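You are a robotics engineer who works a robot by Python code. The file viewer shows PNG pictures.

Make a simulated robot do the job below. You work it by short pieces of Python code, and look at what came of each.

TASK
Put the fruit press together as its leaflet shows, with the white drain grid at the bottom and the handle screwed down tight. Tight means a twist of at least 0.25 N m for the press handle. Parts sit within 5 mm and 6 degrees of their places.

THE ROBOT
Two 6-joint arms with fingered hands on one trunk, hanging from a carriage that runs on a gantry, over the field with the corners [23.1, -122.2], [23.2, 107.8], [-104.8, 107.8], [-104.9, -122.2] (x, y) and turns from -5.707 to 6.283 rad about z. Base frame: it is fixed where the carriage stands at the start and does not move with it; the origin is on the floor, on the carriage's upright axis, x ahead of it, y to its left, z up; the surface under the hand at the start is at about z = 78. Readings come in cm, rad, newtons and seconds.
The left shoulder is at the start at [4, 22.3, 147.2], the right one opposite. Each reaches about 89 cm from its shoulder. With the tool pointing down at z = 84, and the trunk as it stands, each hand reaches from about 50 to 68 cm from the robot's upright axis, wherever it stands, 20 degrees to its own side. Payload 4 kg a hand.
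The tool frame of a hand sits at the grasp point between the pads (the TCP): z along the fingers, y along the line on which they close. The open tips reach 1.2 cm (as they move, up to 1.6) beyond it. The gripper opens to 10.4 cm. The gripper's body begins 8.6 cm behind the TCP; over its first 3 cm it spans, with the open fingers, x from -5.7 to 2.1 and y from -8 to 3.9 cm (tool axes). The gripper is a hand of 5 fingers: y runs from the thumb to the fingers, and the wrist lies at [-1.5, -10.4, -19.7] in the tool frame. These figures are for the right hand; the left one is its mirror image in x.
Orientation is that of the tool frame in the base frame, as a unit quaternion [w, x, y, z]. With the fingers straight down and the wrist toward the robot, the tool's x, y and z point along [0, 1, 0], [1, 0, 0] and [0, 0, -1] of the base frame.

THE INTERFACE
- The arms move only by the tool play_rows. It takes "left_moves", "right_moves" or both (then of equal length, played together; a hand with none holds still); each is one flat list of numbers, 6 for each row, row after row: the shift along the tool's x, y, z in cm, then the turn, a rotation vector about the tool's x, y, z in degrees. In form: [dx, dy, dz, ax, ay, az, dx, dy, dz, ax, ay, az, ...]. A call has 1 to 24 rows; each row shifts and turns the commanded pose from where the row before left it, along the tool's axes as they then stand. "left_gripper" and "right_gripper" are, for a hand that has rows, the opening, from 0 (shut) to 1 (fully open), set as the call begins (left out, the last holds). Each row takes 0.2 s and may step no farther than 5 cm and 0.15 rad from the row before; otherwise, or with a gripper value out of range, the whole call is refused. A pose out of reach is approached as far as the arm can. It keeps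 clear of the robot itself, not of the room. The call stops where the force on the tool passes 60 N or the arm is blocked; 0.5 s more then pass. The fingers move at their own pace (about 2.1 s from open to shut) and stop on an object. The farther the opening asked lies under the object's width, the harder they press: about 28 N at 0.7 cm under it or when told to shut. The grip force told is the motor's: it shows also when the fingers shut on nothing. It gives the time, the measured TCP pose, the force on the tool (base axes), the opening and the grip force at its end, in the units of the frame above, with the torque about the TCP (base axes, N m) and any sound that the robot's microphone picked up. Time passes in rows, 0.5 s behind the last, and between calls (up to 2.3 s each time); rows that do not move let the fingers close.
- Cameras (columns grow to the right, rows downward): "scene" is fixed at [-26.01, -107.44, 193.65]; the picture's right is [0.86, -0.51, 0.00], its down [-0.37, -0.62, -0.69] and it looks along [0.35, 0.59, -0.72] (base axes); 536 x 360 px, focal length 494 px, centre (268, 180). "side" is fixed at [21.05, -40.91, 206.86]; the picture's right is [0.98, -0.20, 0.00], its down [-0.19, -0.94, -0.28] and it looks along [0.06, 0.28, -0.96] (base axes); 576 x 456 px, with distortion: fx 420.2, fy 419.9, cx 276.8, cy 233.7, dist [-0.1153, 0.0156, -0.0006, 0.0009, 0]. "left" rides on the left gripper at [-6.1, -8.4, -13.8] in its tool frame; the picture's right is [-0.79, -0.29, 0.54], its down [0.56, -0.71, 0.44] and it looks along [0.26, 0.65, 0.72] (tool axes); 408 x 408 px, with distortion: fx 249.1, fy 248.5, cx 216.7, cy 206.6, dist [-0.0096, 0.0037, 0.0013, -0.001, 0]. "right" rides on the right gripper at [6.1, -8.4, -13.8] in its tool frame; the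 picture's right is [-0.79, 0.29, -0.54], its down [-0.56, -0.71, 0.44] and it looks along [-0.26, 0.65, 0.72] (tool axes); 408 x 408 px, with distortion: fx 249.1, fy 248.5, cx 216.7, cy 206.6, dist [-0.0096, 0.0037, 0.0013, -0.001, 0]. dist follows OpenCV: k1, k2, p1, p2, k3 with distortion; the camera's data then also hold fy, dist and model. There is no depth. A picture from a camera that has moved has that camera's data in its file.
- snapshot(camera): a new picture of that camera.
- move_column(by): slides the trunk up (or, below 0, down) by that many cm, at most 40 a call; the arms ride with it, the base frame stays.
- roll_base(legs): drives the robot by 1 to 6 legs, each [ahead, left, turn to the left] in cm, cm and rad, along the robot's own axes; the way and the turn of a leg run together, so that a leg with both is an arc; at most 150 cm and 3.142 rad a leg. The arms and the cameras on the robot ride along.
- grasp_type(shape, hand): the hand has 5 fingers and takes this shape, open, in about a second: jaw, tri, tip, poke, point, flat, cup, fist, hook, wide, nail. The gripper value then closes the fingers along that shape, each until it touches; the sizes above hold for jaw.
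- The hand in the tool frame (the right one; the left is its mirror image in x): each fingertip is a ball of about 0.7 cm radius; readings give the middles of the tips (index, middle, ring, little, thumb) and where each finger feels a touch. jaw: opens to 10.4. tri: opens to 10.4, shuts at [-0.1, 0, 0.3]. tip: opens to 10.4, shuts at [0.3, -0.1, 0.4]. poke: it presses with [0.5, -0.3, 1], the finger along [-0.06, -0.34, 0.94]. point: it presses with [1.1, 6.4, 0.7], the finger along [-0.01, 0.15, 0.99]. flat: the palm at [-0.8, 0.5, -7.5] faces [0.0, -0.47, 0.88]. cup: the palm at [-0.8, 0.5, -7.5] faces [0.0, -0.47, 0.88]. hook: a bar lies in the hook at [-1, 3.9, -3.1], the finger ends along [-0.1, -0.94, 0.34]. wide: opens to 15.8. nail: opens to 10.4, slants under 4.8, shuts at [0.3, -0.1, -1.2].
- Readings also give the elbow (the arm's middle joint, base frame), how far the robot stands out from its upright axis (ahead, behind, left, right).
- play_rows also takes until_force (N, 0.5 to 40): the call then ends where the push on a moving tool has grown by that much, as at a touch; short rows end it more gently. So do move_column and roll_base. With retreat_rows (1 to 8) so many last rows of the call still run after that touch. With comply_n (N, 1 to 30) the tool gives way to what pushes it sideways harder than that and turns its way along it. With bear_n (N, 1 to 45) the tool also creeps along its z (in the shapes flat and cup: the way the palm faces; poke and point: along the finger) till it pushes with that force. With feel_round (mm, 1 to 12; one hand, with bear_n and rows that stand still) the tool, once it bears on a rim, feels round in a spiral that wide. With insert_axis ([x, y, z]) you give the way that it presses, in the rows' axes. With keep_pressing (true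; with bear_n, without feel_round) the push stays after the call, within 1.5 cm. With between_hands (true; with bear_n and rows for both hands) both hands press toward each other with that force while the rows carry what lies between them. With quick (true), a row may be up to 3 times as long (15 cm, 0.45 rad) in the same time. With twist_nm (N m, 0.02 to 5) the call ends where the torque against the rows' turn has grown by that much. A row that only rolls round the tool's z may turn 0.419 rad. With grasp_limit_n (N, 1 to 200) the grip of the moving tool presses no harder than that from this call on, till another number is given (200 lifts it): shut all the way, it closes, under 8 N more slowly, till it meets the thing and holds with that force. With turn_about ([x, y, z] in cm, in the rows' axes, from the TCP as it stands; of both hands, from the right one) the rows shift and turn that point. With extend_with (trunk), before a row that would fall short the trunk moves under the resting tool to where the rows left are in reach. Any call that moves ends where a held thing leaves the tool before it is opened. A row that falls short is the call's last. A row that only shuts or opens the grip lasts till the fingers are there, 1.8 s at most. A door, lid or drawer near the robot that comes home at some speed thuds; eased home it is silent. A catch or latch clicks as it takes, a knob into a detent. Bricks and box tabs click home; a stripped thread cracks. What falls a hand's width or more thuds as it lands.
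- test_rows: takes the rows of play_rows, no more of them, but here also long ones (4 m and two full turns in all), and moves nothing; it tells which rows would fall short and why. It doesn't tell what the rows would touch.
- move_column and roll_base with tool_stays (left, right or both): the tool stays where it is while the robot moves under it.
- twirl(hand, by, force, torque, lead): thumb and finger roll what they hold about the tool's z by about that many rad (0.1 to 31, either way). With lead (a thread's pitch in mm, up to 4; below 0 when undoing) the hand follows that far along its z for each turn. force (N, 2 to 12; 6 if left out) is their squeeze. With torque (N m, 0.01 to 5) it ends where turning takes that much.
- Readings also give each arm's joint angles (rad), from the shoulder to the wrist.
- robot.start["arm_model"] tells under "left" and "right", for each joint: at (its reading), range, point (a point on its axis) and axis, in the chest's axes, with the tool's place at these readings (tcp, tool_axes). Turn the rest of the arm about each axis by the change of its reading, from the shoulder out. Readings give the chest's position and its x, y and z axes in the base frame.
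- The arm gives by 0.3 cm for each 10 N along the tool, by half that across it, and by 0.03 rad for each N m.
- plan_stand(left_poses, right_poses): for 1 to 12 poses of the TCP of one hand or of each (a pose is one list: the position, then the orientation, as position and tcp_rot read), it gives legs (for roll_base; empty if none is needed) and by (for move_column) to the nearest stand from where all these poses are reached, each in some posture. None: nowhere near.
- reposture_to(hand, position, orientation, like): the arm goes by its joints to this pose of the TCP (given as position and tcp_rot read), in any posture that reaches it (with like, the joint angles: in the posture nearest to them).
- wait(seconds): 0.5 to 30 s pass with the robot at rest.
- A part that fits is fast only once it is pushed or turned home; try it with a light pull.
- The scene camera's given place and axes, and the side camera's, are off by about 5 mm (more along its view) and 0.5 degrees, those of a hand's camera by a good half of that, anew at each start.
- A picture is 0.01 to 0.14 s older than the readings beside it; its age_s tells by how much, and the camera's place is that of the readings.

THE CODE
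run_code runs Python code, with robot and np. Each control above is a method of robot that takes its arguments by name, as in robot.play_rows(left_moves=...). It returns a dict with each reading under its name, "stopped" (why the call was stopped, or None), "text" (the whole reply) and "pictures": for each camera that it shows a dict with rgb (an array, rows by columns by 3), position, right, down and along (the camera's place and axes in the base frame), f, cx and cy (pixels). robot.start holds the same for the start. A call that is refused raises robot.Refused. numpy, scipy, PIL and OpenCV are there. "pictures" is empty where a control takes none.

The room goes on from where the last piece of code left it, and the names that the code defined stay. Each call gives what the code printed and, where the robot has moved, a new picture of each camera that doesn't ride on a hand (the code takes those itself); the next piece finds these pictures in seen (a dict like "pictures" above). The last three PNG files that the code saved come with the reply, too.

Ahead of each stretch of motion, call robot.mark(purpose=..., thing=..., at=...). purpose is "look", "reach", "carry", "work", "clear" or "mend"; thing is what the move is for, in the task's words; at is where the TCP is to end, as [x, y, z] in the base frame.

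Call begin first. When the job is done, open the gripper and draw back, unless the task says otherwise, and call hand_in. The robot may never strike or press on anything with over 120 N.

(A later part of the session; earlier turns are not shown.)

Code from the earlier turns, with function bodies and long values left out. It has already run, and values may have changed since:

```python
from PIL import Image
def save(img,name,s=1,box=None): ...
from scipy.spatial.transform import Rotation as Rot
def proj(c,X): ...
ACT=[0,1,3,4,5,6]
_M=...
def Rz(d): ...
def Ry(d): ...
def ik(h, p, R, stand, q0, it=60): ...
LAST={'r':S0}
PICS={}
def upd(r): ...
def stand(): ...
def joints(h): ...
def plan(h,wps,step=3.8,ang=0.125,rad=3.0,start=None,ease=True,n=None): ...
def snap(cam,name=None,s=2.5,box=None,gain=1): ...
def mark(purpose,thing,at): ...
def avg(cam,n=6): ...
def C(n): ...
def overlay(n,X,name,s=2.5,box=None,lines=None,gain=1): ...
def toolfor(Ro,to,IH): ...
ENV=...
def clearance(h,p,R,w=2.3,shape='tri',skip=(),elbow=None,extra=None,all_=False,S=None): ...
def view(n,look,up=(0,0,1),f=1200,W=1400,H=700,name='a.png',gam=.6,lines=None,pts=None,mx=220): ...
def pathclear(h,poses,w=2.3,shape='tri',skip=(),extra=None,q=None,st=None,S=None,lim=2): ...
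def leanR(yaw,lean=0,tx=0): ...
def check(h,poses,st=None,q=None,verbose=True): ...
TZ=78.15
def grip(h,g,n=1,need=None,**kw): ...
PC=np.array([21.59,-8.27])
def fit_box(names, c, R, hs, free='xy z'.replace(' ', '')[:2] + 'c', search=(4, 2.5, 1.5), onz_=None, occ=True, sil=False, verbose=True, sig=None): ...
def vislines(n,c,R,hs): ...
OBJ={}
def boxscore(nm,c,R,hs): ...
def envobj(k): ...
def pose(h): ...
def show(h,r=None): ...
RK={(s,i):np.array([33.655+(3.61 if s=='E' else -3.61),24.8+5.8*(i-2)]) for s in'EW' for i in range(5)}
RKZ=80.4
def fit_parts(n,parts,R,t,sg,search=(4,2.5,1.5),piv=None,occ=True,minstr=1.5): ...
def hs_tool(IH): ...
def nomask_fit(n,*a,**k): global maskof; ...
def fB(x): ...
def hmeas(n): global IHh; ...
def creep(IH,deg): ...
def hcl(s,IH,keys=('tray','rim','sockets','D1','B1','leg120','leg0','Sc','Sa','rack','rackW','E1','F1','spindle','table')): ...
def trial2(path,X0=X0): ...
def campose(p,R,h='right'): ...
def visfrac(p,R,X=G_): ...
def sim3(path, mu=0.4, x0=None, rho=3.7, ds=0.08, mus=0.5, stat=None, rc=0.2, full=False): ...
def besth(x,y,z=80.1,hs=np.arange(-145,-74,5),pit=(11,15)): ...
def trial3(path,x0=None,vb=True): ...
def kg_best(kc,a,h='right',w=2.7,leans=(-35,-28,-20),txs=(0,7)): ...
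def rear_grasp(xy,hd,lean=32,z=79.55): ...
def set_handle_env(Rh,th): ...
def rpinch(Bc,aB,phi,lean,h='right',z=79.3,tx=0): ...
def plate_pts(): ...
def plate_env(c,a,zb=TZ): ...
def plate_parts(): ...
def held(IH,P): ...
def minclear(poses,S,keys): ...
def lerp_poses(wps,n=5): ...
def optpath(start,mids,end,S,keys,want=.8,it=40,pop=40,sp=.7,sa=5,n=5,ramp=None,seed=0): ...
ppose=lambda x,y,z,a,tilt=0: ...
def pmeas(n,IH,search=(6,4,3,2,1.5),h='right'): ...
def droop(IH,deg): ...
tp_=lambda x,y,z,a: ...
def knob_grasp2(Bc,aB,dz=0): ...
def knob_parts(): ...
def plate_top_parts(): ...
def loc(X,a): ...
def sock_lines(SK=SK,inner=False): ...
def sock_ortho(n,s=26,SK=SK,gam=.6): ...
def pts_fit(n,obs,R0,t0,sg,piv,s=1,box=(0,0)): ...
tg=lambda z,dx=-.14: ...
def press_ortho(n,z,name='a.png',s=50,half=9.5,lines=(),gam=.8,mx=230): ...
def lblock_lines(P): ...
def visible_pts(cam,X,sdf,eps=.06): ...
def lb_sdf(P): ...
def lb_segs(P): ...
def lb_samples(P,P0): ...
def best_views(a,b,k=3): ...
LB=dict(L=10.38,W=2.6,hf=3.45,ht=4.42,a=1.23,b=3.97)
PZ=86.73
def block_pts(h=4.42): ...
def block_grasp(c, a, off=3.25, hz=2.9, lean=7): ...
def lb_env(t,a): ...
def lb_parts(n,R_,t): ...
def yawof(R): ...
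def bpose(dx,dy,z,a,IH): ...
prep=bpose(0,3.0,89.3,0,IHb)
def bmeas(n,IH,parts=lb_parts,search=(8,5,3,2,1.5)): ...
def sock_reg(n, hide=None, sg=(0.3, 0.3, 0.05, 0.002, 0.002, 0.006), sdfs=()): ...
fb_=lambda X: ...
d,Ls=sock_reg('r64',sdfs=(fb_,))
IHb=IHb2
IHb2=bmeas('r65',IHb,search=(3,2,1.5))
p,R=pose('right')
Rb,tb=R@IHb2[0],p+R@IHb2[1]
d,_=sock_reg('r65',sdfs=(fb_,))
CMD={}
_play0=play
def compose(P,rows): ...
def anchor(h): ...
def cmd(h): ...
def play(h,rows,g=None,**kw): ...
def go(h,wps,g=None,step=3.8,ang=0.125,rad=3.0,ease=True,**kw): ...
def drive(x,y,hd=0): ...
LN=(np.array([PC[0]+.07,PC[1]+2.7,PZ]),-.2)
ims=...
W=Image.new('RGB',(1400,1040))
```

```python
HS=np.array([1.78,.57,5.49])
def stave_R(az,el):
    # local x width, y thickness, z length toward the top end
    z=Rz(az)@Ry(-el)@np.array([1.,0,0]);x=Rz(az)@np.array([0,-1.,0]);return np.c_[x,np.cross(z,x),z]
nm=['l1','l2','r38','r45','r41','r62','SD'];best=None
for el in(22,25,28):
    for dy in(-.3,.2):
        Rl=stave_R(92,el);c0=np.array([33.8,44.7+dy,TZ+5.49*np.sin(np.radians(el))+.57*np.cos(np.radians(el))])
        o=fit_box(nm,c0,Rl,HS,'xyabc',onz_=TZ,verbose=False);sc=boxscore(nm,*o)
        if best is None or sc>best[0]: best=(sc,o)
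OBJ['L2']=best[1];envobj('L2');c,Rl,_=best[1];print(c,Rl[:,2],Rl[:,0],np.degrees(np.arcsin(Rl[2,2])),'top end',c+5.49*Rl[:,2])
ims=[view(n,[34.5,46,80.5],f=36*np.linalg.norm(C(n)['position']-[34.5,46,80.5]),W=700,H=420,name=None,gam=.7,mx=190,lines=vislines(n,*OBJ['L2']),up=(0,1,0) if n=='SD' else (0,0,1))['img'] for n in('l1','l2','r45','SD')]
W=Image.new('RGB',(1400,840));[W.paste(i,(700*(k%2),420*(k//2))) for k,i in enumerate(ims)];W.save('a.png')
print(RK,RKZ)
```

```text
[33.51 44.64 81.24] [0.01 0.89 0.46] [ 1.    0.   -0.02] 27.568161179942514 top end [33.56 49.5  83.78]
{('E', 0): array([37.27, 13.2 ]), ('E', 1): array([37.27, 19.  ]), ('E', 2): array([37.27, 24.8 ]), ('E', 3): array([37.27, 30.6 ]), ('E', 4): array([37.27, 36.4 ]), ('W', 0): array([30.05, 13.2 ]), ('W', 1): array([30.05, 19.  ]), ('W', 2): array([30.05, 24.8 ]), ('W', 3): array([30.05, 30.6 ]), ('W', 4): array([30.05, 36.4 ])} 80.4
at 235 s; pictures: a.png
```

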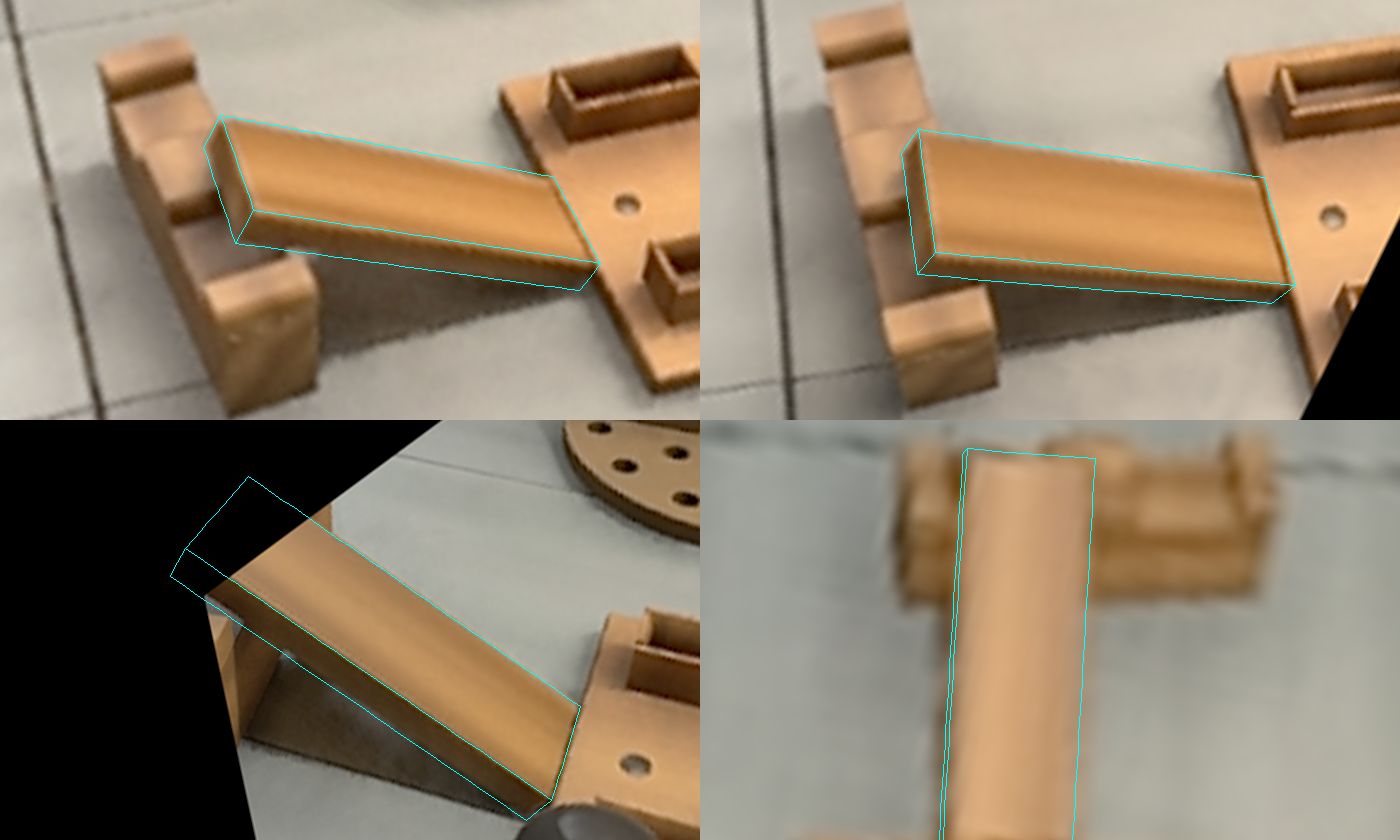

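```python
def width_grasp(k,s=2.4,lam=15,flip=False):
    # pinch across the width; index side toward the top end; lam: tool z tilted toward the foot
    c,Rs,_=OBJ[k];d=Rs[:,2];n=Rs[:,1]*np.sign(Rs[2,1]);l=np.radians(lam)
    z=-n*np.cos(l)-d*np.sin(l);x=d*np.cos(l)-n*np.sin(l)
    if flip: x=-x
    R=np.c_[x,np.cross(z,x),z];return c+d*s-R@[-.12,0,.38],R
gL=width_grasp('L2');IHs=(gL[1].T@OBJ['L2'][1],gL[1].T@(OBJ['L2'][0]-gL[0]));print(gL[0],gL[1][:,2],clearance('right',*gL,4.8,'tri',all_=2))
STP=np.array([(x,y,z,.1) for x in(-1.68,0,1.68) for y in(-.47,.47) for z in np.linspace(-5.4,5.4,8)])
iL=toolfor(Rz(-90),np.r_[RK['E',4],79.2+5.49],IHs);print(iL[0],iL[1][:,2],iL[1][:,1],clearance('right',*iL,4.8,'tri',skip=('L2',),all_=3))
OBJ['B2']=(np.array([35.47,49.96,TZ+2.21]),Rz(6.4),np.array([5.19,1.3,2.21]))
gB2=block_grasp([35.47,49.96,TZ],186.4)
for st in[(-14,78,141.2,0),(-14,72,141.2,0),(-10,76,136,0),(-14,70,135,0)]:
    q=joints('right');seq=[(gL[0]+[0,0,8],gL[1]),gL,(gL[0]+[0,-1,7],gL[1]),(iL[0]+[0,0,4],iL[1]),iL,(iL[0]+[-5,0,3],iL[1]),(gB2[0]+[0,0,12],gB2[1]),gB2];o=[]
    q=ik('right',*seq[0],st,[0,.3,0,1.6,.3,-.9,0])[0]
    for a,b in zip(seq[:-1],seq[1:]):
        es=[];m5=9
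        for p_,R_ in lerp_poses([a,b],12): q,e,m,el=ik('right',p_,R_,st,q);es.append((e,-m,-q[1],-q[3],-abs(q[5])))
        o.append(np.round(np.abs(np.max(es,0))*[1,1,-np.sign(np.max(es,0)[2]),1,1],2).tolist())
    print(st,o,q)
```

```text
[33.54 46.8  82.74] [-0.02  0.22 -0.98] {'B2': (0.41, 16), 'L2': (0.47, 16)}
[36.93 36.4  87.3 ] [ 0.97  0.   -0.26] [ 0. -1. -0.] {'D2': (2.56, 32), 'rackW': (2.66, 11)}
(-14, 78, 141.2, 0) [[0.01, 0.62, 0.22, 1.53, 0.91], [0.01, 0.63, 0.23, 1.55, 0.92], [11.95, 0.0, 0.24, 1.18, 0.12], [16.46, 0.0, 0.24, 1.0, 0.6], [16.17, 0.0, 0.24, 1.03, 0.62], [38.4, 0.0, -0.16, 1.11, 0.77], [37.83, 0.0, 0.13, 0.63, 1.6]] [ 0.69  0.13  0.    0.63  0.71 -1.6   3.  ]
(-14, 72, 141.2, 0) [[0.01, 0.47, 0.07, 1.56, 0.93], [0.01, 0.47, 0.07, 1.58, 0.95], [10.57, 0.0, 0.11, 1.21, 0.18], [14.78, 0.0, 0.11, 1.04, 0.64], [14.51, 0.0, 0.12, 1.06, 0.66], [39.09, 0.0, -0.28, 1.1, 0.8], [38.74, 0.0, 0.03, 0.85, 1.64]] [ 0.58  0.03  0.    0.85  0.65 -1.64  3.  ]
(-10, 76, 136, 0) [[0.01, 0.47, 0.23, 1.84, 1.05], [0.01, 0.48, 0.23, 1.86, 1.06], [6.15, 0.0, 0.2, 1.5, 0.31], [10.46, 0.0, 0.2, 1.34, 0.63], [10.27, 0.0, 0.21, 1.36, 0.63], [41.0, 0.0, -0.24, 1.37, 0.81], [40.77, 0.0, -0.02, 1.4, 1.89]] [ 0.34  0.13  0.    1.4   0.79 -1.89  3.  ]
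(-14, 70, 135, 0) [[0.01, 0.42, 0.02, 1.77, 1.12], [0.01, 0.42, 0.02, 1.79, 1.14], [3.68, 0.0, 0.03, 1.46, 0.35], [8.0, 0.0, 0.03, 1.31, 0.64], [7.76, 0.0, 0.04, 1.33, 0.65], [40.64, 0.0, -0.36, 1.19, 0.82], [40.4, 0.0, -0.13, 1.26, 1.86]] [ 0.47 -0.01  0.    1.26  0.65 -1.86  3.  ]
at 235 s; pictures: none, as the robot has not moved
```

```python
print(_M['right']['rg'],ACT)
def all_ik(h,p,R,st,n=30):
    rng=np.random.default_rng(0);rg=_M[h]['rg'];S=[]
    for i in range(n):
        q0=rng.uniform(np.maximum(rg[:,0],-2.5),np.minimum(rg[:,1],2.5));q0[2]=0;q0[:2]=rng.uniform([-.5,0],[.8,.8]);q,e,m,el=ik(h,p,R,st,q0,100)
        if e<.1 and not any(np.abs(q-s[0]).max()<.1 for s in S): S.append((q,round(m,2),np.round(el)))
    return S
for st in[(-14,72,141.2,0),(-20,65,135,0),(-25,60,130,0)]: print(st,all_ik('right',*iL,st))
def pathq(h,wps,st,q,n=12):
    o=[]
    for a,b in zip(wps[:-1],wps[1:]):
        E=[]
        for p_,R_ in lerp_poses([a,b],n): q2,e,m,el=ik(h,p_,R_,st,q);E.append((e,m,q2[1],q2[3],abs(q2[5]),np.abs(q2-q).max(),el[2]));q=q2
        E=np.array(E);o.append('e%.1f m%.2f q1 %.2f q3 %.2f q5 %.2f dj%.2f elz%.0f'%(E[:,0].max(),E[:,1].min(),E[:,2].min(),E[:,3].min(),E[:,4].min(),E[:,5].max(),E[:,6].min()))
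    return o,q
tL=toolfor(Rz(0),[26,42.5,TZ+5.49],IHs);print(tL[0],clearance('right',*tL,4.8,'tri',skip=('L2',),all_=3))
for st in[(-14,72,141.2,0),(-14,76,136,0)]:
    q=ik('right',*gL,st,[0,.3,0,1.6,.3,-.9,0])[0];print(st,*pathq('right',[gL,(gL[0]+[0,-1,7],gL[1]),(tL[0]+[0,0,3],tL[1]),tL,(gB2[0]+[0,0,10],gB2[1]),gB2],st,q))
```

```text
[[-1.15  2.97]
 [-0.4   2.57]
 [ 0.    0.  ]
 [ 0.03  2.51]
 [-2.86  2.86]
 [-2.01  2.01]
 [-3.    3.  ]] [0, 1, 3, 4, 5, 6]
(-14, 72, 141.2, 0) [(array([-0.11,  0.08,  0.  ,  1.46,  1.7 ,  0.64, -0.07]), 0.48, array([-11.,  47., 107.])), (array([-0.07,  0.11,  0.  ,  1.01, -1.94, -0.68, -2.55]), 0.45, array([ -9.,  46., 107.]))]
(-20, 65, 135, 0) [(array([-0.01, -0.06,  0.  ,  1.55,  1.82,  0.68, -0.39]), 0.34, array([-13.,  45., 101.])), (array([ 0.03, -0.06,  0.  ,  1.12, -1.82, -0.69, -2.89]), 0.11, array([-12.,  45., 101.]))]
(-25, 60, 130, 0) [(array([ 0.12, -0.17,  0.  ,  1.55,  1.83,  0.73, -0.55]), 0.23, array([-14.,  44.,  97.]))]
[26.   42.16 86.25] {'E2': (2.92, 32), 'D2': (2.67, 16), 'rack': (2.99, 11), 'rackW': (2.07, 15)}
(-14, 72, 141.2, 0) ['e0.0 m0.47 q1 0.07 q3 1.58 q5 0.95 dj0.02 elz107', 'e0.0 m0.59 q1 0.19 q3 1.18 q5 0.85 dj0.19 elz107', 'e0.0 m0.70 q1 0.54 q3 0.98 q5 1.10 dj0.02 elz112', 'e0.0 m0.19 q1 0.08 q3 0.87 q5 1.27 dj0.13 elz112', 'e1.5 m0.05 q1 0.06 q3 0.09 q5 1.33 dj0.22 elz116'] [ 0.94  0.06  0.    0.09  0.66 -1.33 -1.96]
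(-14, 76, 136, 0) ['e0.0 m0.60 q1 0.21 q3 1.74 q5 1.08 dj0.02 elz102', 'e0.0 m0.57 q1 0.37 q3 1.30 q5 0.80 dj0.19 elz104', 'e0.0 m0.57 q1 0.68 q3 1.15 q5 1.07 dj0.01 elz109', 'e0.0 m0.05 q1 0.17 q3 1.05 q5 1.24 dj0.14 elz109', 'e0.0 m0.07 q1 0.14 q3 0.62 q5 1.64 dj0.08 elz111'] [ 0.75  0.14  0.    0.62  0.7  -1.64 -1.79]
at 235 s; pictures: none, as the robot has not moved
```

```python
for off,lean,hz in[(3.25,7,2.9),(2.9,11,2.95),(2.7,14,3.0),(2.9,11,3.05)]:
    g=block_grasp([PC[0]+.05,PC[1]-2.6,PZ],0,off,hz,lean);print(off,lean,hz,clearance('right',*g,2.2,'tri',all_=1.5),clearance('right',*g,3.0,'tri',all_=.8))
def width_grasp(k,s=2.4,lam=15,xo=-.12):
    c,Rs,_=OBJ[k];d=Rs[:,2];n=Rs[:,1]*np.sign(Rs[2,1]);l=np.radians(lam)
    z=-n*np.cos(l)-d*np.sin(l);x=d*np.cos(l)-n*np.sin(l);R=np.c_[x,np.cross(z,x),z];return c+d*s-R@[xo,0,.38],R
for s,lam in[(2.8,55),(2.8,65),(3.1,60)]:
    gL=width_grasp('L2',s,lam,.4);IHs=(gL[1].T@OBJ['L2'][1],gL[1].T@(OBJ['L2'][0]-gL[0]));iL=toolfor(Rz(-90),np.r_[RK['E',4],79.2+5.49],IHs)
    print(s,lam,clearance('right',*gL,4.8,'tip',all_=2),clearance('right',*iL,4.8,'tip',skip=('L2',),all_=3))
gB2=block_grasp([35.47,49.96,TZ],6.4,2.9,3.,11);gD2=block_grasp([18.09,45.46,TZ],151.4,3.25,3.3,7)
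for st in[(-12,80,141.2,0),(-12,86,141.2,0),(-8,84,141.2,0)]:
    q=ik('right',*gL,st,[0,.3,0,1.6,.3,-.9,0])[0];print(st,*pathq('right',[gL,(gL[0]+[0,-1,7],gL[1]),(iL[0]+[0,0,3],iL[1]),iL,(gB2[0]+[0,0,10],gB2[1]),gB2],st,q),sep='\n  ')
```

```text
3.25 7 2.9 {'spindle': (1.35, 18), 'plateB': (0.28, 16), 'LN': (0.5, 17)} {'plateB': (0.28, 16), 'LN': (0.13, 17)}
2.9 11 2.95 {'spindle': (1.16, 16), 'plateB': (0.33, 16), 'LN': (0.6, 17)} {'plateB': (0.33, 16), 'LN': (0.25, 17)}
2.7 14 3.0 {'spindle': (0.97, 16), 'plateB': (0.38, 16), 'LN': (0.65, 17)} {'plateB': (0.38, 16), 'LN': (0.33, 17)}
2.9 11 3.05 {'spindle': (1.16, 16), 'plateB': (0.43, 16), 'LN': (0.61, 17)} {'plateB': (0.43, 16), 'LN': (0.27, 17)}
2.8 55 {'B2': (0.29, 1), 'L2': (0.47, 14)} {}
2.8 65 {'B2': (0.02, 1), 'L2': (0.47, 14)} {}
3.1 60 {'B2': (0.18, 1), 'L2': (0.47, 14)} {}
(-12, 80, 141.2, 0)
  ['e0.0 m0.31 q1 -0.09 q3 1.43 q5 0.79 dj0.02 elz107', 'e0.0 m0.34 q1 -0.06 q3 1.54 q5 0.96 dj0.18 elz107', 'e0.0 m0.55 q1 0.15 q3 1.44 q5 1.04 dj0.01 elz107', 'e0.0 m0.21 q1 -0.19 q3 1.47 q5 1.08 dj0.04 elz107', 'e0.0 m0.21 q1 -0.19 q3 1.30 q5 1.18 dj0.03 elz107']
  [ 0.02 -0.14  0.    1.3  -0.84 -1.18  1.79]
(-12, 86, 141.2, 0)
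  ['e0.0 m0.46 q1 0.05 q3 1.43 q5 0.78 dj0.02 elz107', 'e0.0 m0.51 q1 0.11 q3 1.49 q5 0.97 dj0.18 elz107', 'e0.0 m0.69 q1 0.29 q3 1.38 q5 0.99 dj0.01 elz108', 'e0.0 m0.38 q1 -0.02 q3 1.42 q5 1.04 dj0.04 elz107', 'e0.0 m0.38 q1 -0.02 q3 1.31 q5 1.17 dj0.03 elz107']
  [ 0.02 -0.01  0.    1.31 -0.7  -1.17  1.75]
(-8, 84, 141.2, 0)
  ['e0.0 m0.41 q1 0.01 q3 1.55 q5 0.78 dj0.02 elz107', 'e0.0 m0.46 q1 0.06 q3 1.64 q5 0.97 dj0.18 elz107', 'e0.0 m0.67 q1 0.27 q3 1.53 q5 1.03 dj0.01 elz108', 'e0.0 m0.31 q1 -0.09 q3 1.56 q5 1.07 dj0.04 elz107', 'e0.0 m0.31 q1 -0.09 q3 1.43 q5 1.17 dj0.03 elz107']
  [-0.09 -0.06  0.    1.43 -0.75 -1.17  1.75]
at 235 s; pictures: none, as the robot has not moved
```

```python
snap('side','sideNow',2.5);snap('scene','sceneNow',2.5);snap('right','r66',2.5)
print(pose('right'),stand(),joints('right'))
```

```text
(array([18.32, -5.39, 90.37]), array([[ 0.99,  0.03,  0.14],
       [ 0.03, -1.  , -0.01],
       [ 0.14,  0.01, -0.99]])) (-19.89, 55.28, 141.16, -0.5156480934199318) [-0.13  0.62  0.    1.53 -0.05 -1.29  1.71]
at 235 s; pictures: sideNow.png, sceneNow.png, r66.png
```

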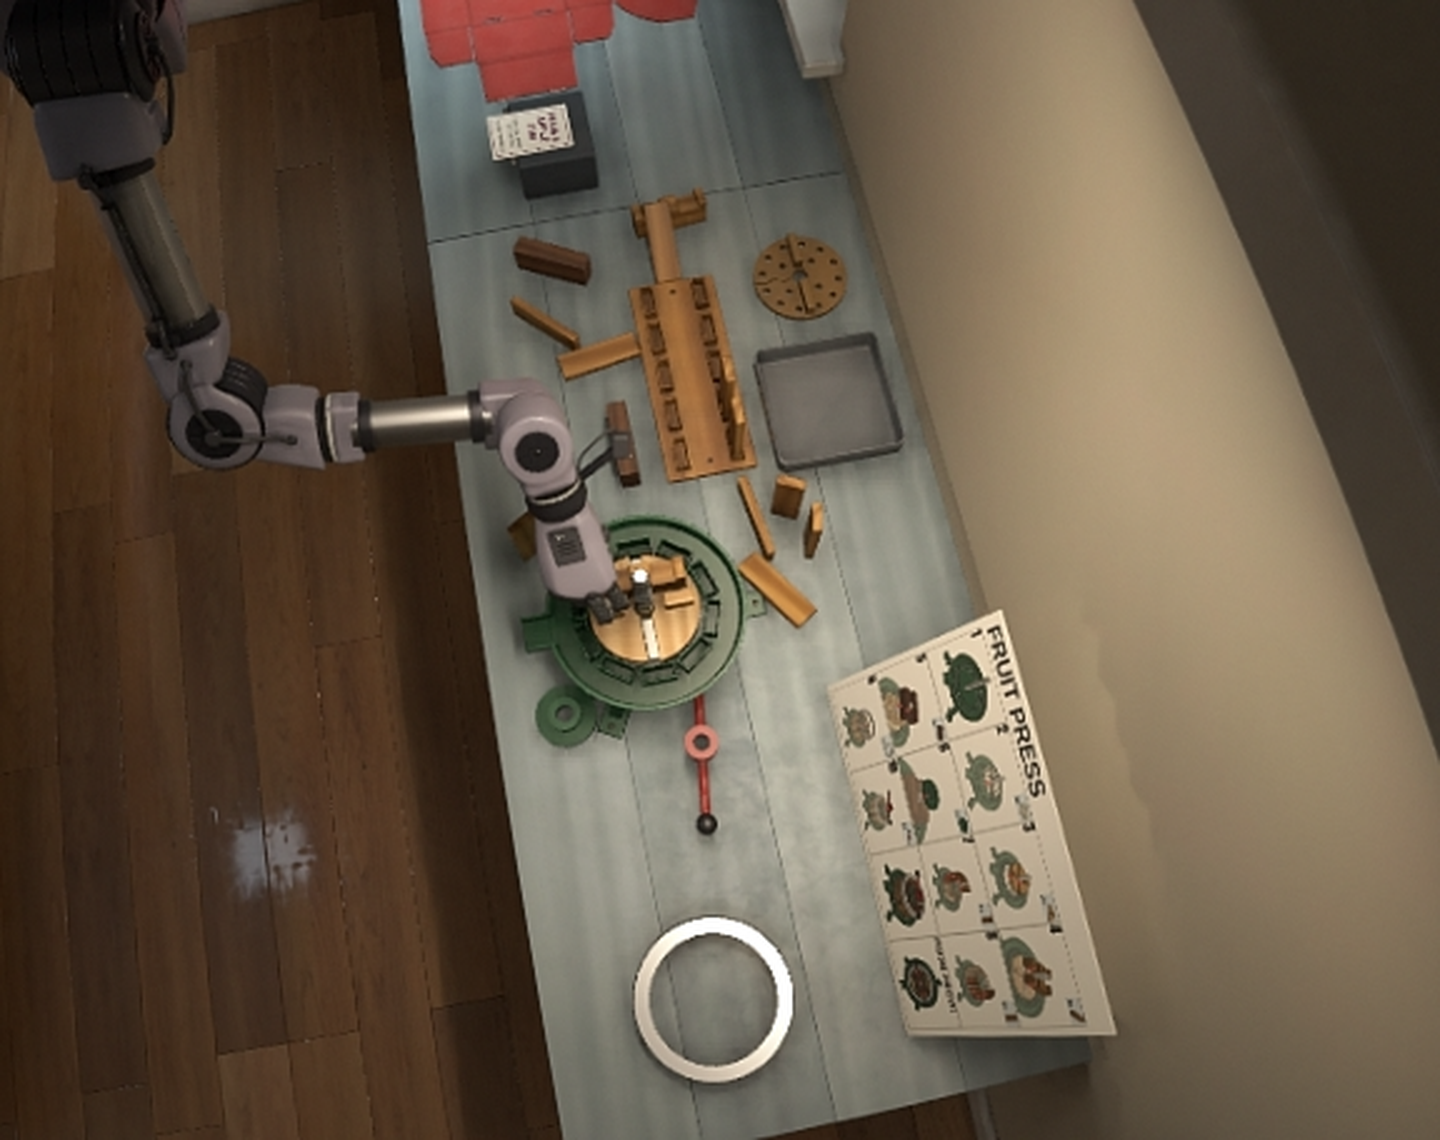

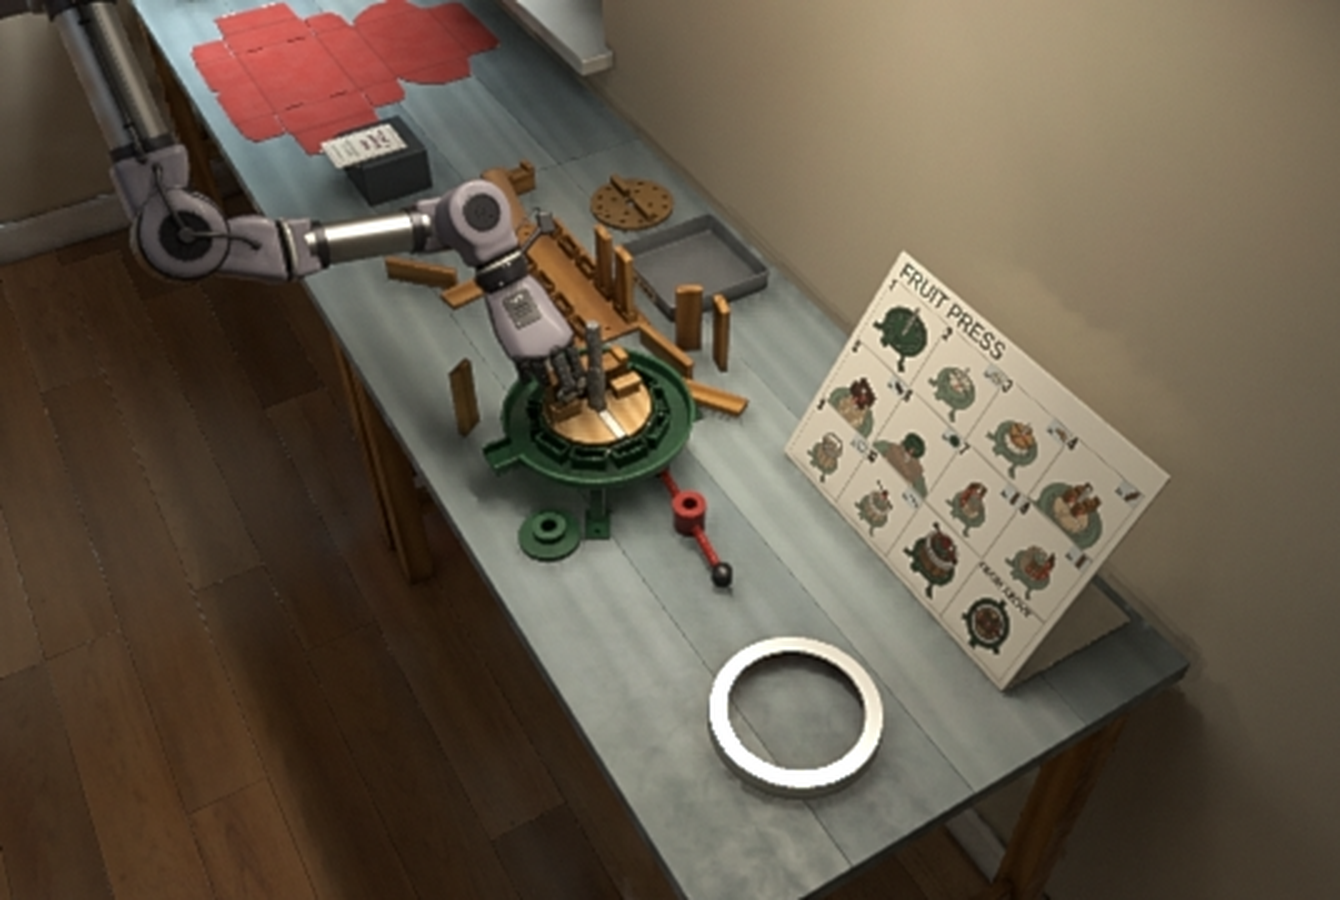

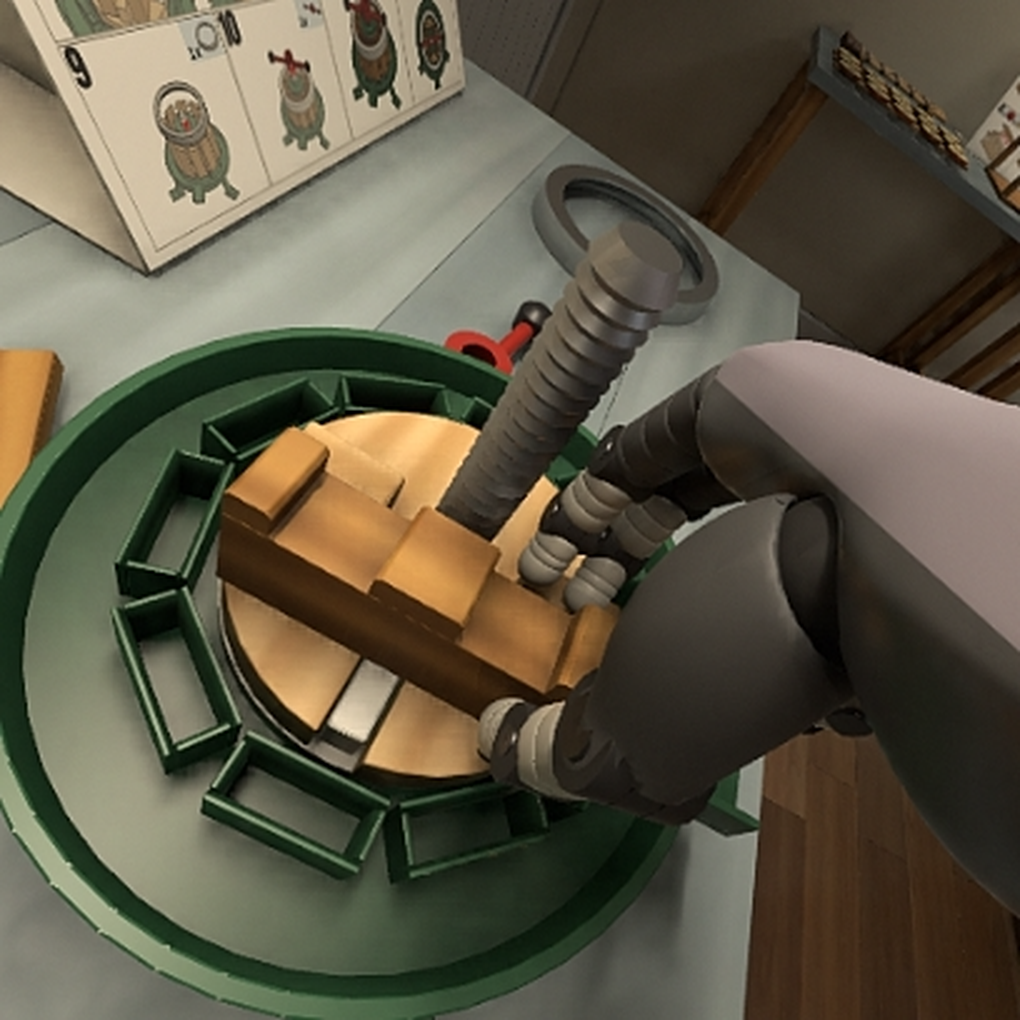

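```python
st=(-12,86,141.2,-.5)
for s,lam,xo in[(2.6,55,.4),(2.8,55,.4),(2.6,45,.4),(2.4,45,.4),(2.8,62,.4)]:
    g=width_grasp('L2',s,lam,xo)
    print(s,lam,g[0],g[1][:,2],clearance('right',*g,w=3.56,shape='tip',skip=('L2',),all_=2),clearance('right',*g,w=4.8,shape='tip',skip=('L2',),all_=2))
g=width_grasp('L2',2.6,55,.4)
c,R,hs=OBJ['L2'];IH=(g[1].T@R,g[1].T@(c-g[0]))
for a in(-90,90):
    t=toolfor(Rz(a),np.r_[RK['E',4],79.2+5.5],IH);print(a,t[0],t[1].round(2).tolist(),clearance('right',*t,w=3.56,shape='tip',skip=('L2',),all_=3))
p,R=pose('right');up=(p-R[:,2]*11+np.array([7.9,30.7,0]),R)
pre=(g[0]-g[1][:,2]*6,g[1])
t=toolfor(Rz(-90),np.r_[RK['E',4],79.2+5.5+3],IH)
print(pathq('right',[up,pre,g,(g[0]+[0,0,6],g[1]),t],st,joints('right')))
view('SD',[33.5,46,81],up=(1,0,0),f=6000,W=1000,H=900,name='a.png')
view('sceneNow',[33.5,46,81],f=7000,W=1000,H=700,name='b.png')
```

```text
2.6 55 [33.55 46.76 82.96] [-0.02 -0.46 -0.89] {'B2': (0.29, 1)} {'B2': (0.33, 1)}
2.8 55 [33.55 46.94 83.05] [-0.02 -0.46 -0.89] {'B2': (0.27, 1)} {'B2': (0.29, 1)}
2.6 45 [33.54 46.67 82.92] [-0.02 -0.3  -0.95] {'B2': (0.56, 1)} {'B2': (0.6, 1)}
2.4 45 [33.54 46.49 82.83] [-0.02 -0.3  -0.95] {'B2': (0.62, 1)} {'B2': (0.66, 1)}
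2.8 62 [33.55 47.   83.07] [-0.02 -0.57 -0.82] {'B2': (0.08, 1)} {'B2': (0.1, 1)}
-90 [36.72 36.4  87.38] [[0.82, 0.0, 0.57], [0.0, -1.0, 0.0], [0.57, 0.0, -0.82]] {}
90 [37.81 36.4  87.38] [[-0.82, 0.0, -0.57], [0.0, 1.0, 0.0], [0.57, 0.0, -0.82]] {}
(['e0.0 m0.42 q1 0.01 q3 1.64 q5 0.95 dj0.36 elz107', 'e0.0 m0.42 q1 0.02 q3 1.44 q5 0.78 dj0.02 elz107', 'e0.0 m0.49 q1 0.08 q3 1.46 q5 0.79 dj0.02 elz107', 'e0.0 m0.53 q1 0.12 q3 1.47 q5 0.90 dj0.18 elz107'], array([-0.03,  0.3 ,  0.  ,  1.47, -0.48, -0.97,  2.04]))
at 235 s; pictures: a.png, b.png
```

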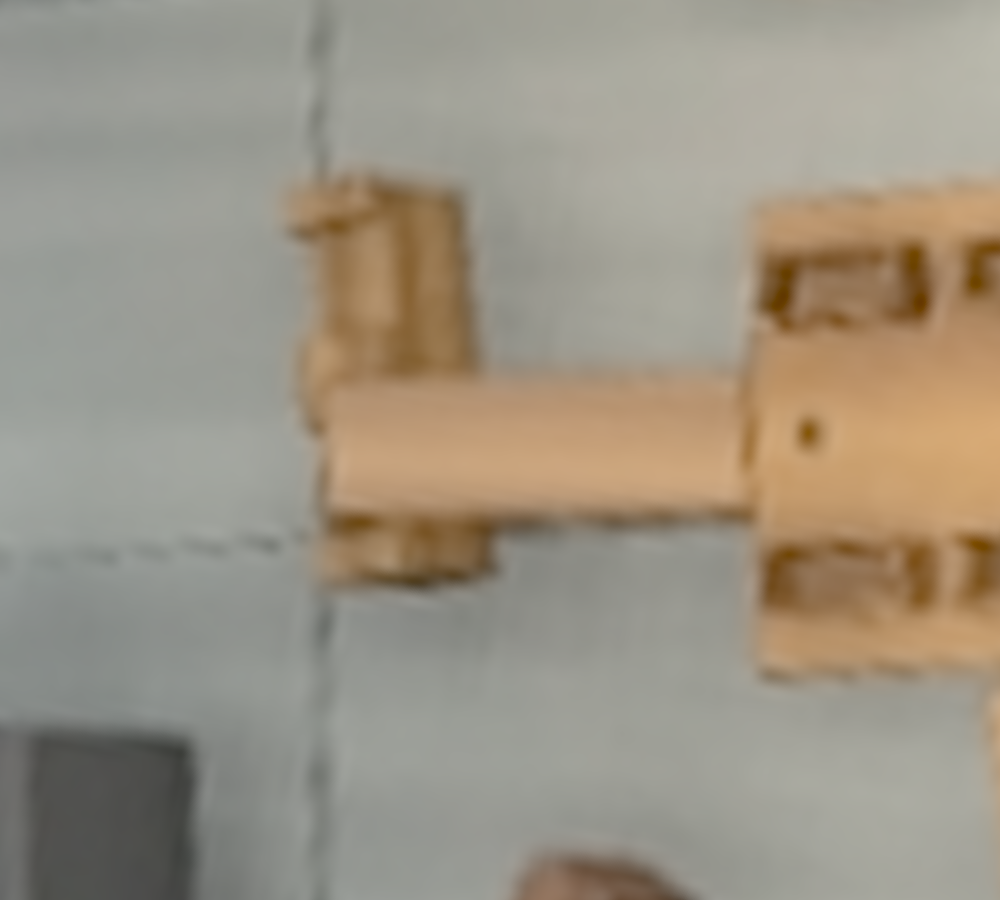

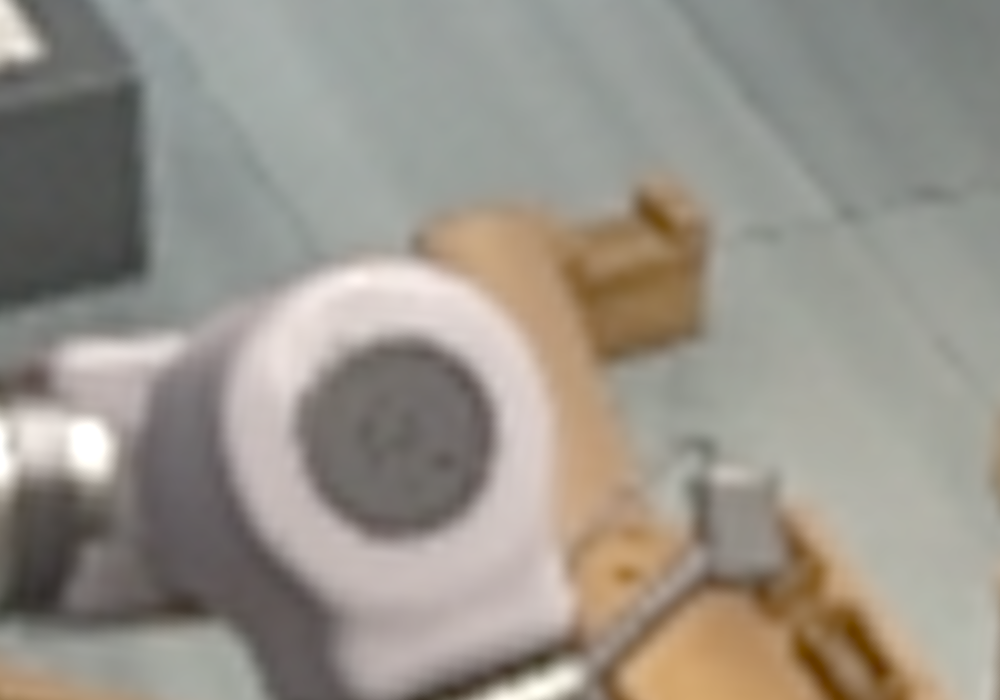

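```python
h='right';p,R=cmd(h)
w=[(p-R[:,2]*4+[-.1,0,0],R),(p-R[:,2]*11.5+[0,1.5,0],leanR(-75,6))]
rows,poses=plan(h,w,start=cmd(h));pathclear(h,poses,w=3.5,lim=1.5)
mark('clear','light block',w[-1][0]);go(h,w)
g=width_grasp('L2',2.5,50,.4);pre=(g[0]-g[1][:,2]*6,g[1])
mark('reach','stave that leans on the light block',pre[0])
drive(-12,86)
r=upd(robot.grasp_type(shape='tip',hand='right'));show(h);print(r['right_fingertips'])
snap('right','r67',2.5)
```

```text
clear {'spindle': (1.0, 'sph1', 'row0'), 'LN': (0.39, 'sph4', 'row0')}
n 5 err 0.00 margin 0.53 maxstep 0.18 min|q5| 1.27 elbow 1.59 q [-0.57  1.28  0.    1.99  0.38 -1.27  2.02]
right t 236.8 p [ 16.65  -3.71 101.84] z [ 0.1   0.02 -0.99] yaw -74.8 F [-0.2, -0.1, -0.4] T [0.0, 0.03, -0.02] w 3.53 g 0.0 stop 
   meas-cmd [-0.07  0.1   0.06] [-0.46  0.06  0.17]
stand (-12.08, 85.63, 141.11, -0.5901846750581589) None
right t 240.0 p [ 24.32  26.7  101.87] z [ 0.1   0.02 -0.99] yaw -74.9 F [-0.4, 0.2, 0.3] T [0.02, -0.02, 0.01] w 10.2 g 0.2 stop 
[[1.09, 5.68, 0.34], [-1.03, -0.43, -4.4], [-2.54, -0.67, -5.6], [-4.2, -1.03, -6.26], [0.0, -5.88, 0.21]]
at 240 s; pictures: scene, side, r67.png
```

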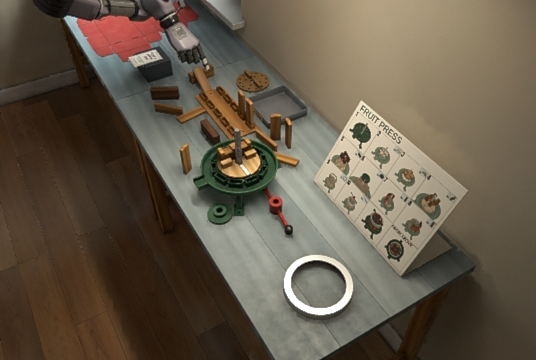

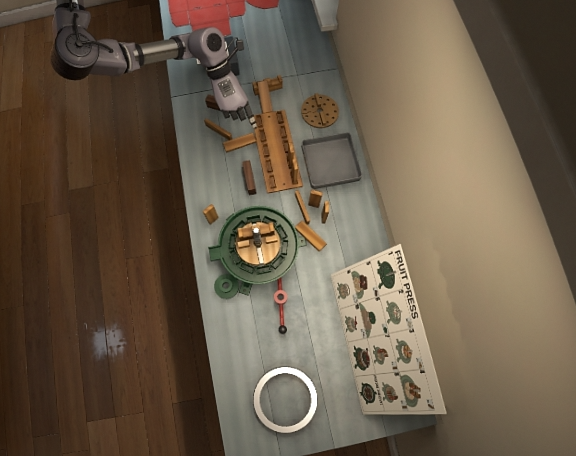

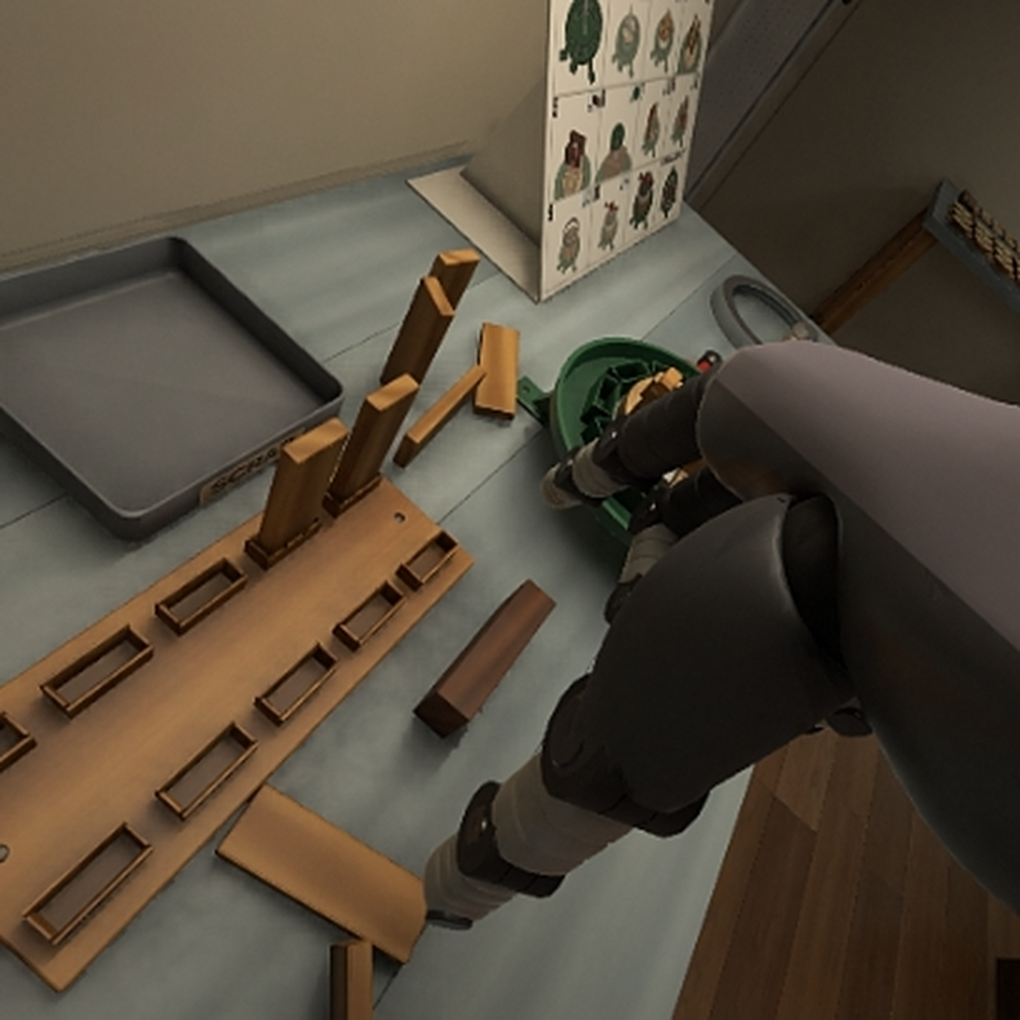

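```python
w=[(pre[0]-g[1][:,2]*3,g[1]),pre]
rows,poses=plan(h,w,start=cmd(h));pathclear(h,poses,w=7,shape='tip',lim=3)
go(h,w,g=.5)
print(LAST['r']['right_fingertips'])
snap('right','r68')
def boxlines(c,R,hs): 
    o=[]
    for ax in range(3):
        i,j=[k for k in range(3) if k!=ax]
        for a in(-1,1):
            for b in(-1,1):
                P=np.zeros((8,3));P[:,i]=a;P[:,j]=b;P[:,ax]=np.linspace(-1,1,8);o.append(c+(P*hs)@R.T)
    return o
overlay('r68',None,'a.png',2.5,None,boxlines(*OBJ['L2'])+boxlines(*OBJ['B2']),1.3)
```

```text
clear {}
n 14 err 0.00 margin 0.45 maxstep 0.27 min|q5| 0.99 elbow 1.68 q [-0.06  0.06  0.    1.68 -0.31 -0.99 -0.04]
right t 243.3 p [33.63 48.82 88.3 ] z [-0.02 -0.38 -0.92] yaw 0.2 F [-0.1, 0.0, -0.5] T [0.01, 0.01, -0.02] w 5.17 g 0.1 stop 
   meas-cmd [-0.04 -0.09 -0.14] [-0.11  0.17  0.12]
[[0.75, 3.19, 0.45], [-0.98, -0.33, -4.73], [-2.61, -0.62, -5.48], [-4.15, -0.98, -6.15], [0.02, -3.39, 0.34]]
at 243 s; pictures: scene, side, r68.png, a.png
```

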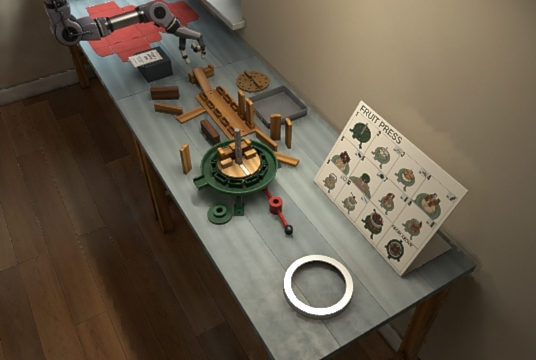

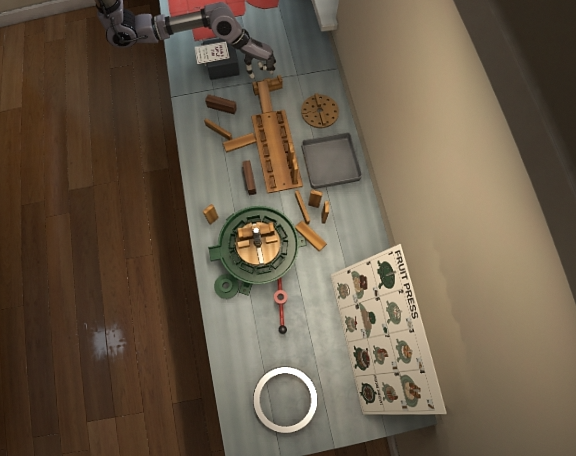

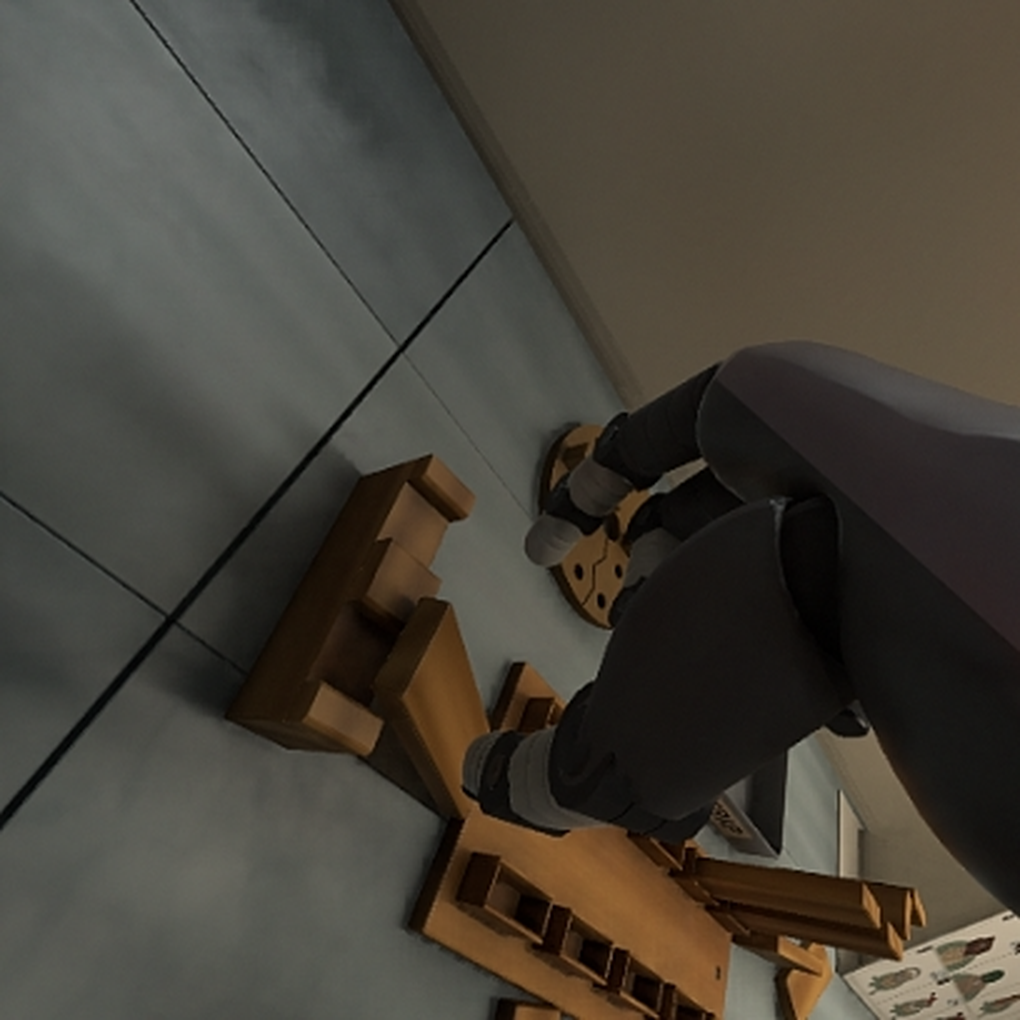

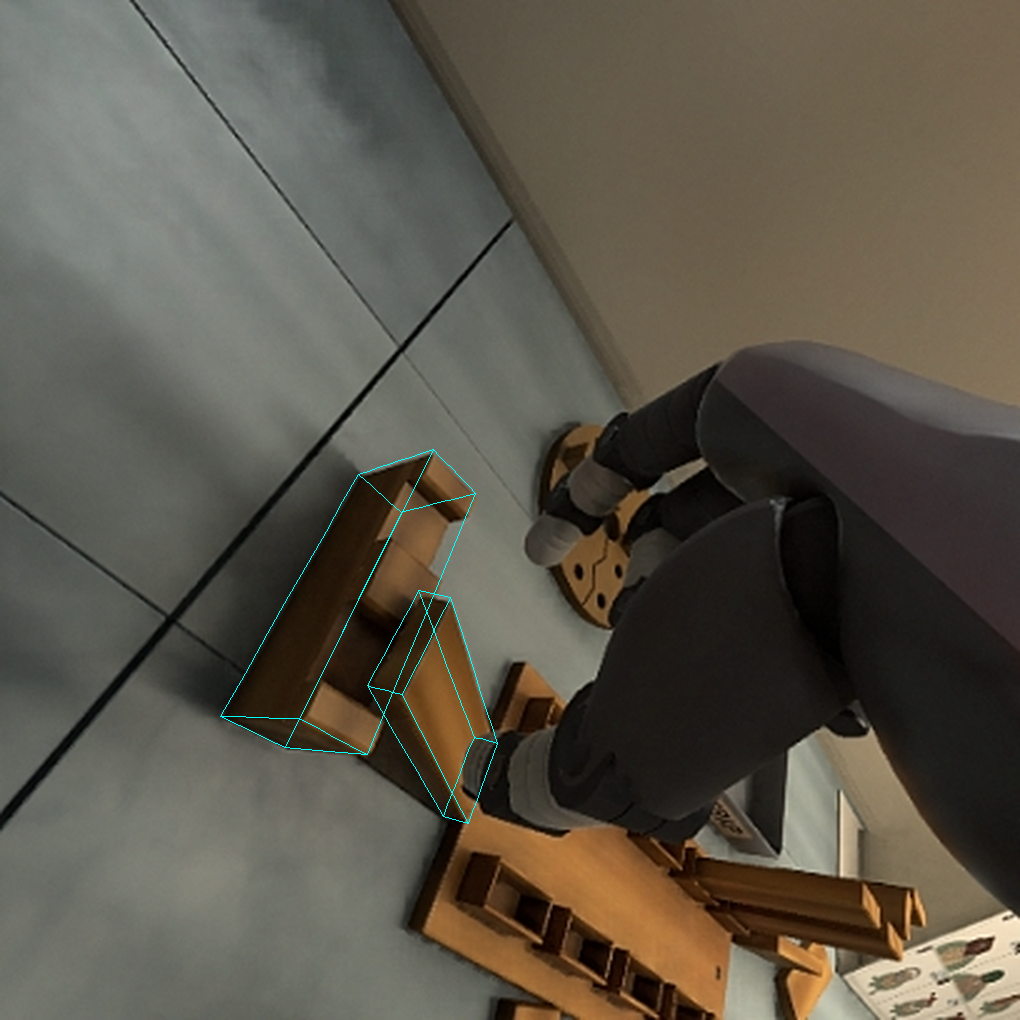

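```python
snap('side','SD6')
PICS['SD6']=avg('side',6)
c,R,hs=fit_box(['r68','SD6'],*OBJ['L2'],free='xyzabc',search=(2.5,1.5,1.2),sig=[.2,.2,.2,.03,.03,.03])
print(R.round(3))
overlay('r68',None,'a.png',6,(110,200,250,350),boxlines(c,R,hs),1.6)
save(np.clip(PICS['r68']['rgb']*1.8,0,255),'b.png',6,(110,200,250,350))
```

```text
c [33.64 44.61 80.98] yaw 1.4 size [ 3.56  1.14 10.98] n 244 med 0.18
[[ 1.   -0.01 -0.02]
 [ 0.03  0.49  0.87]
 [ 0.   -0.87  0.49]]
at 243 s; pictures: SD6.png, a.png, b.png
```

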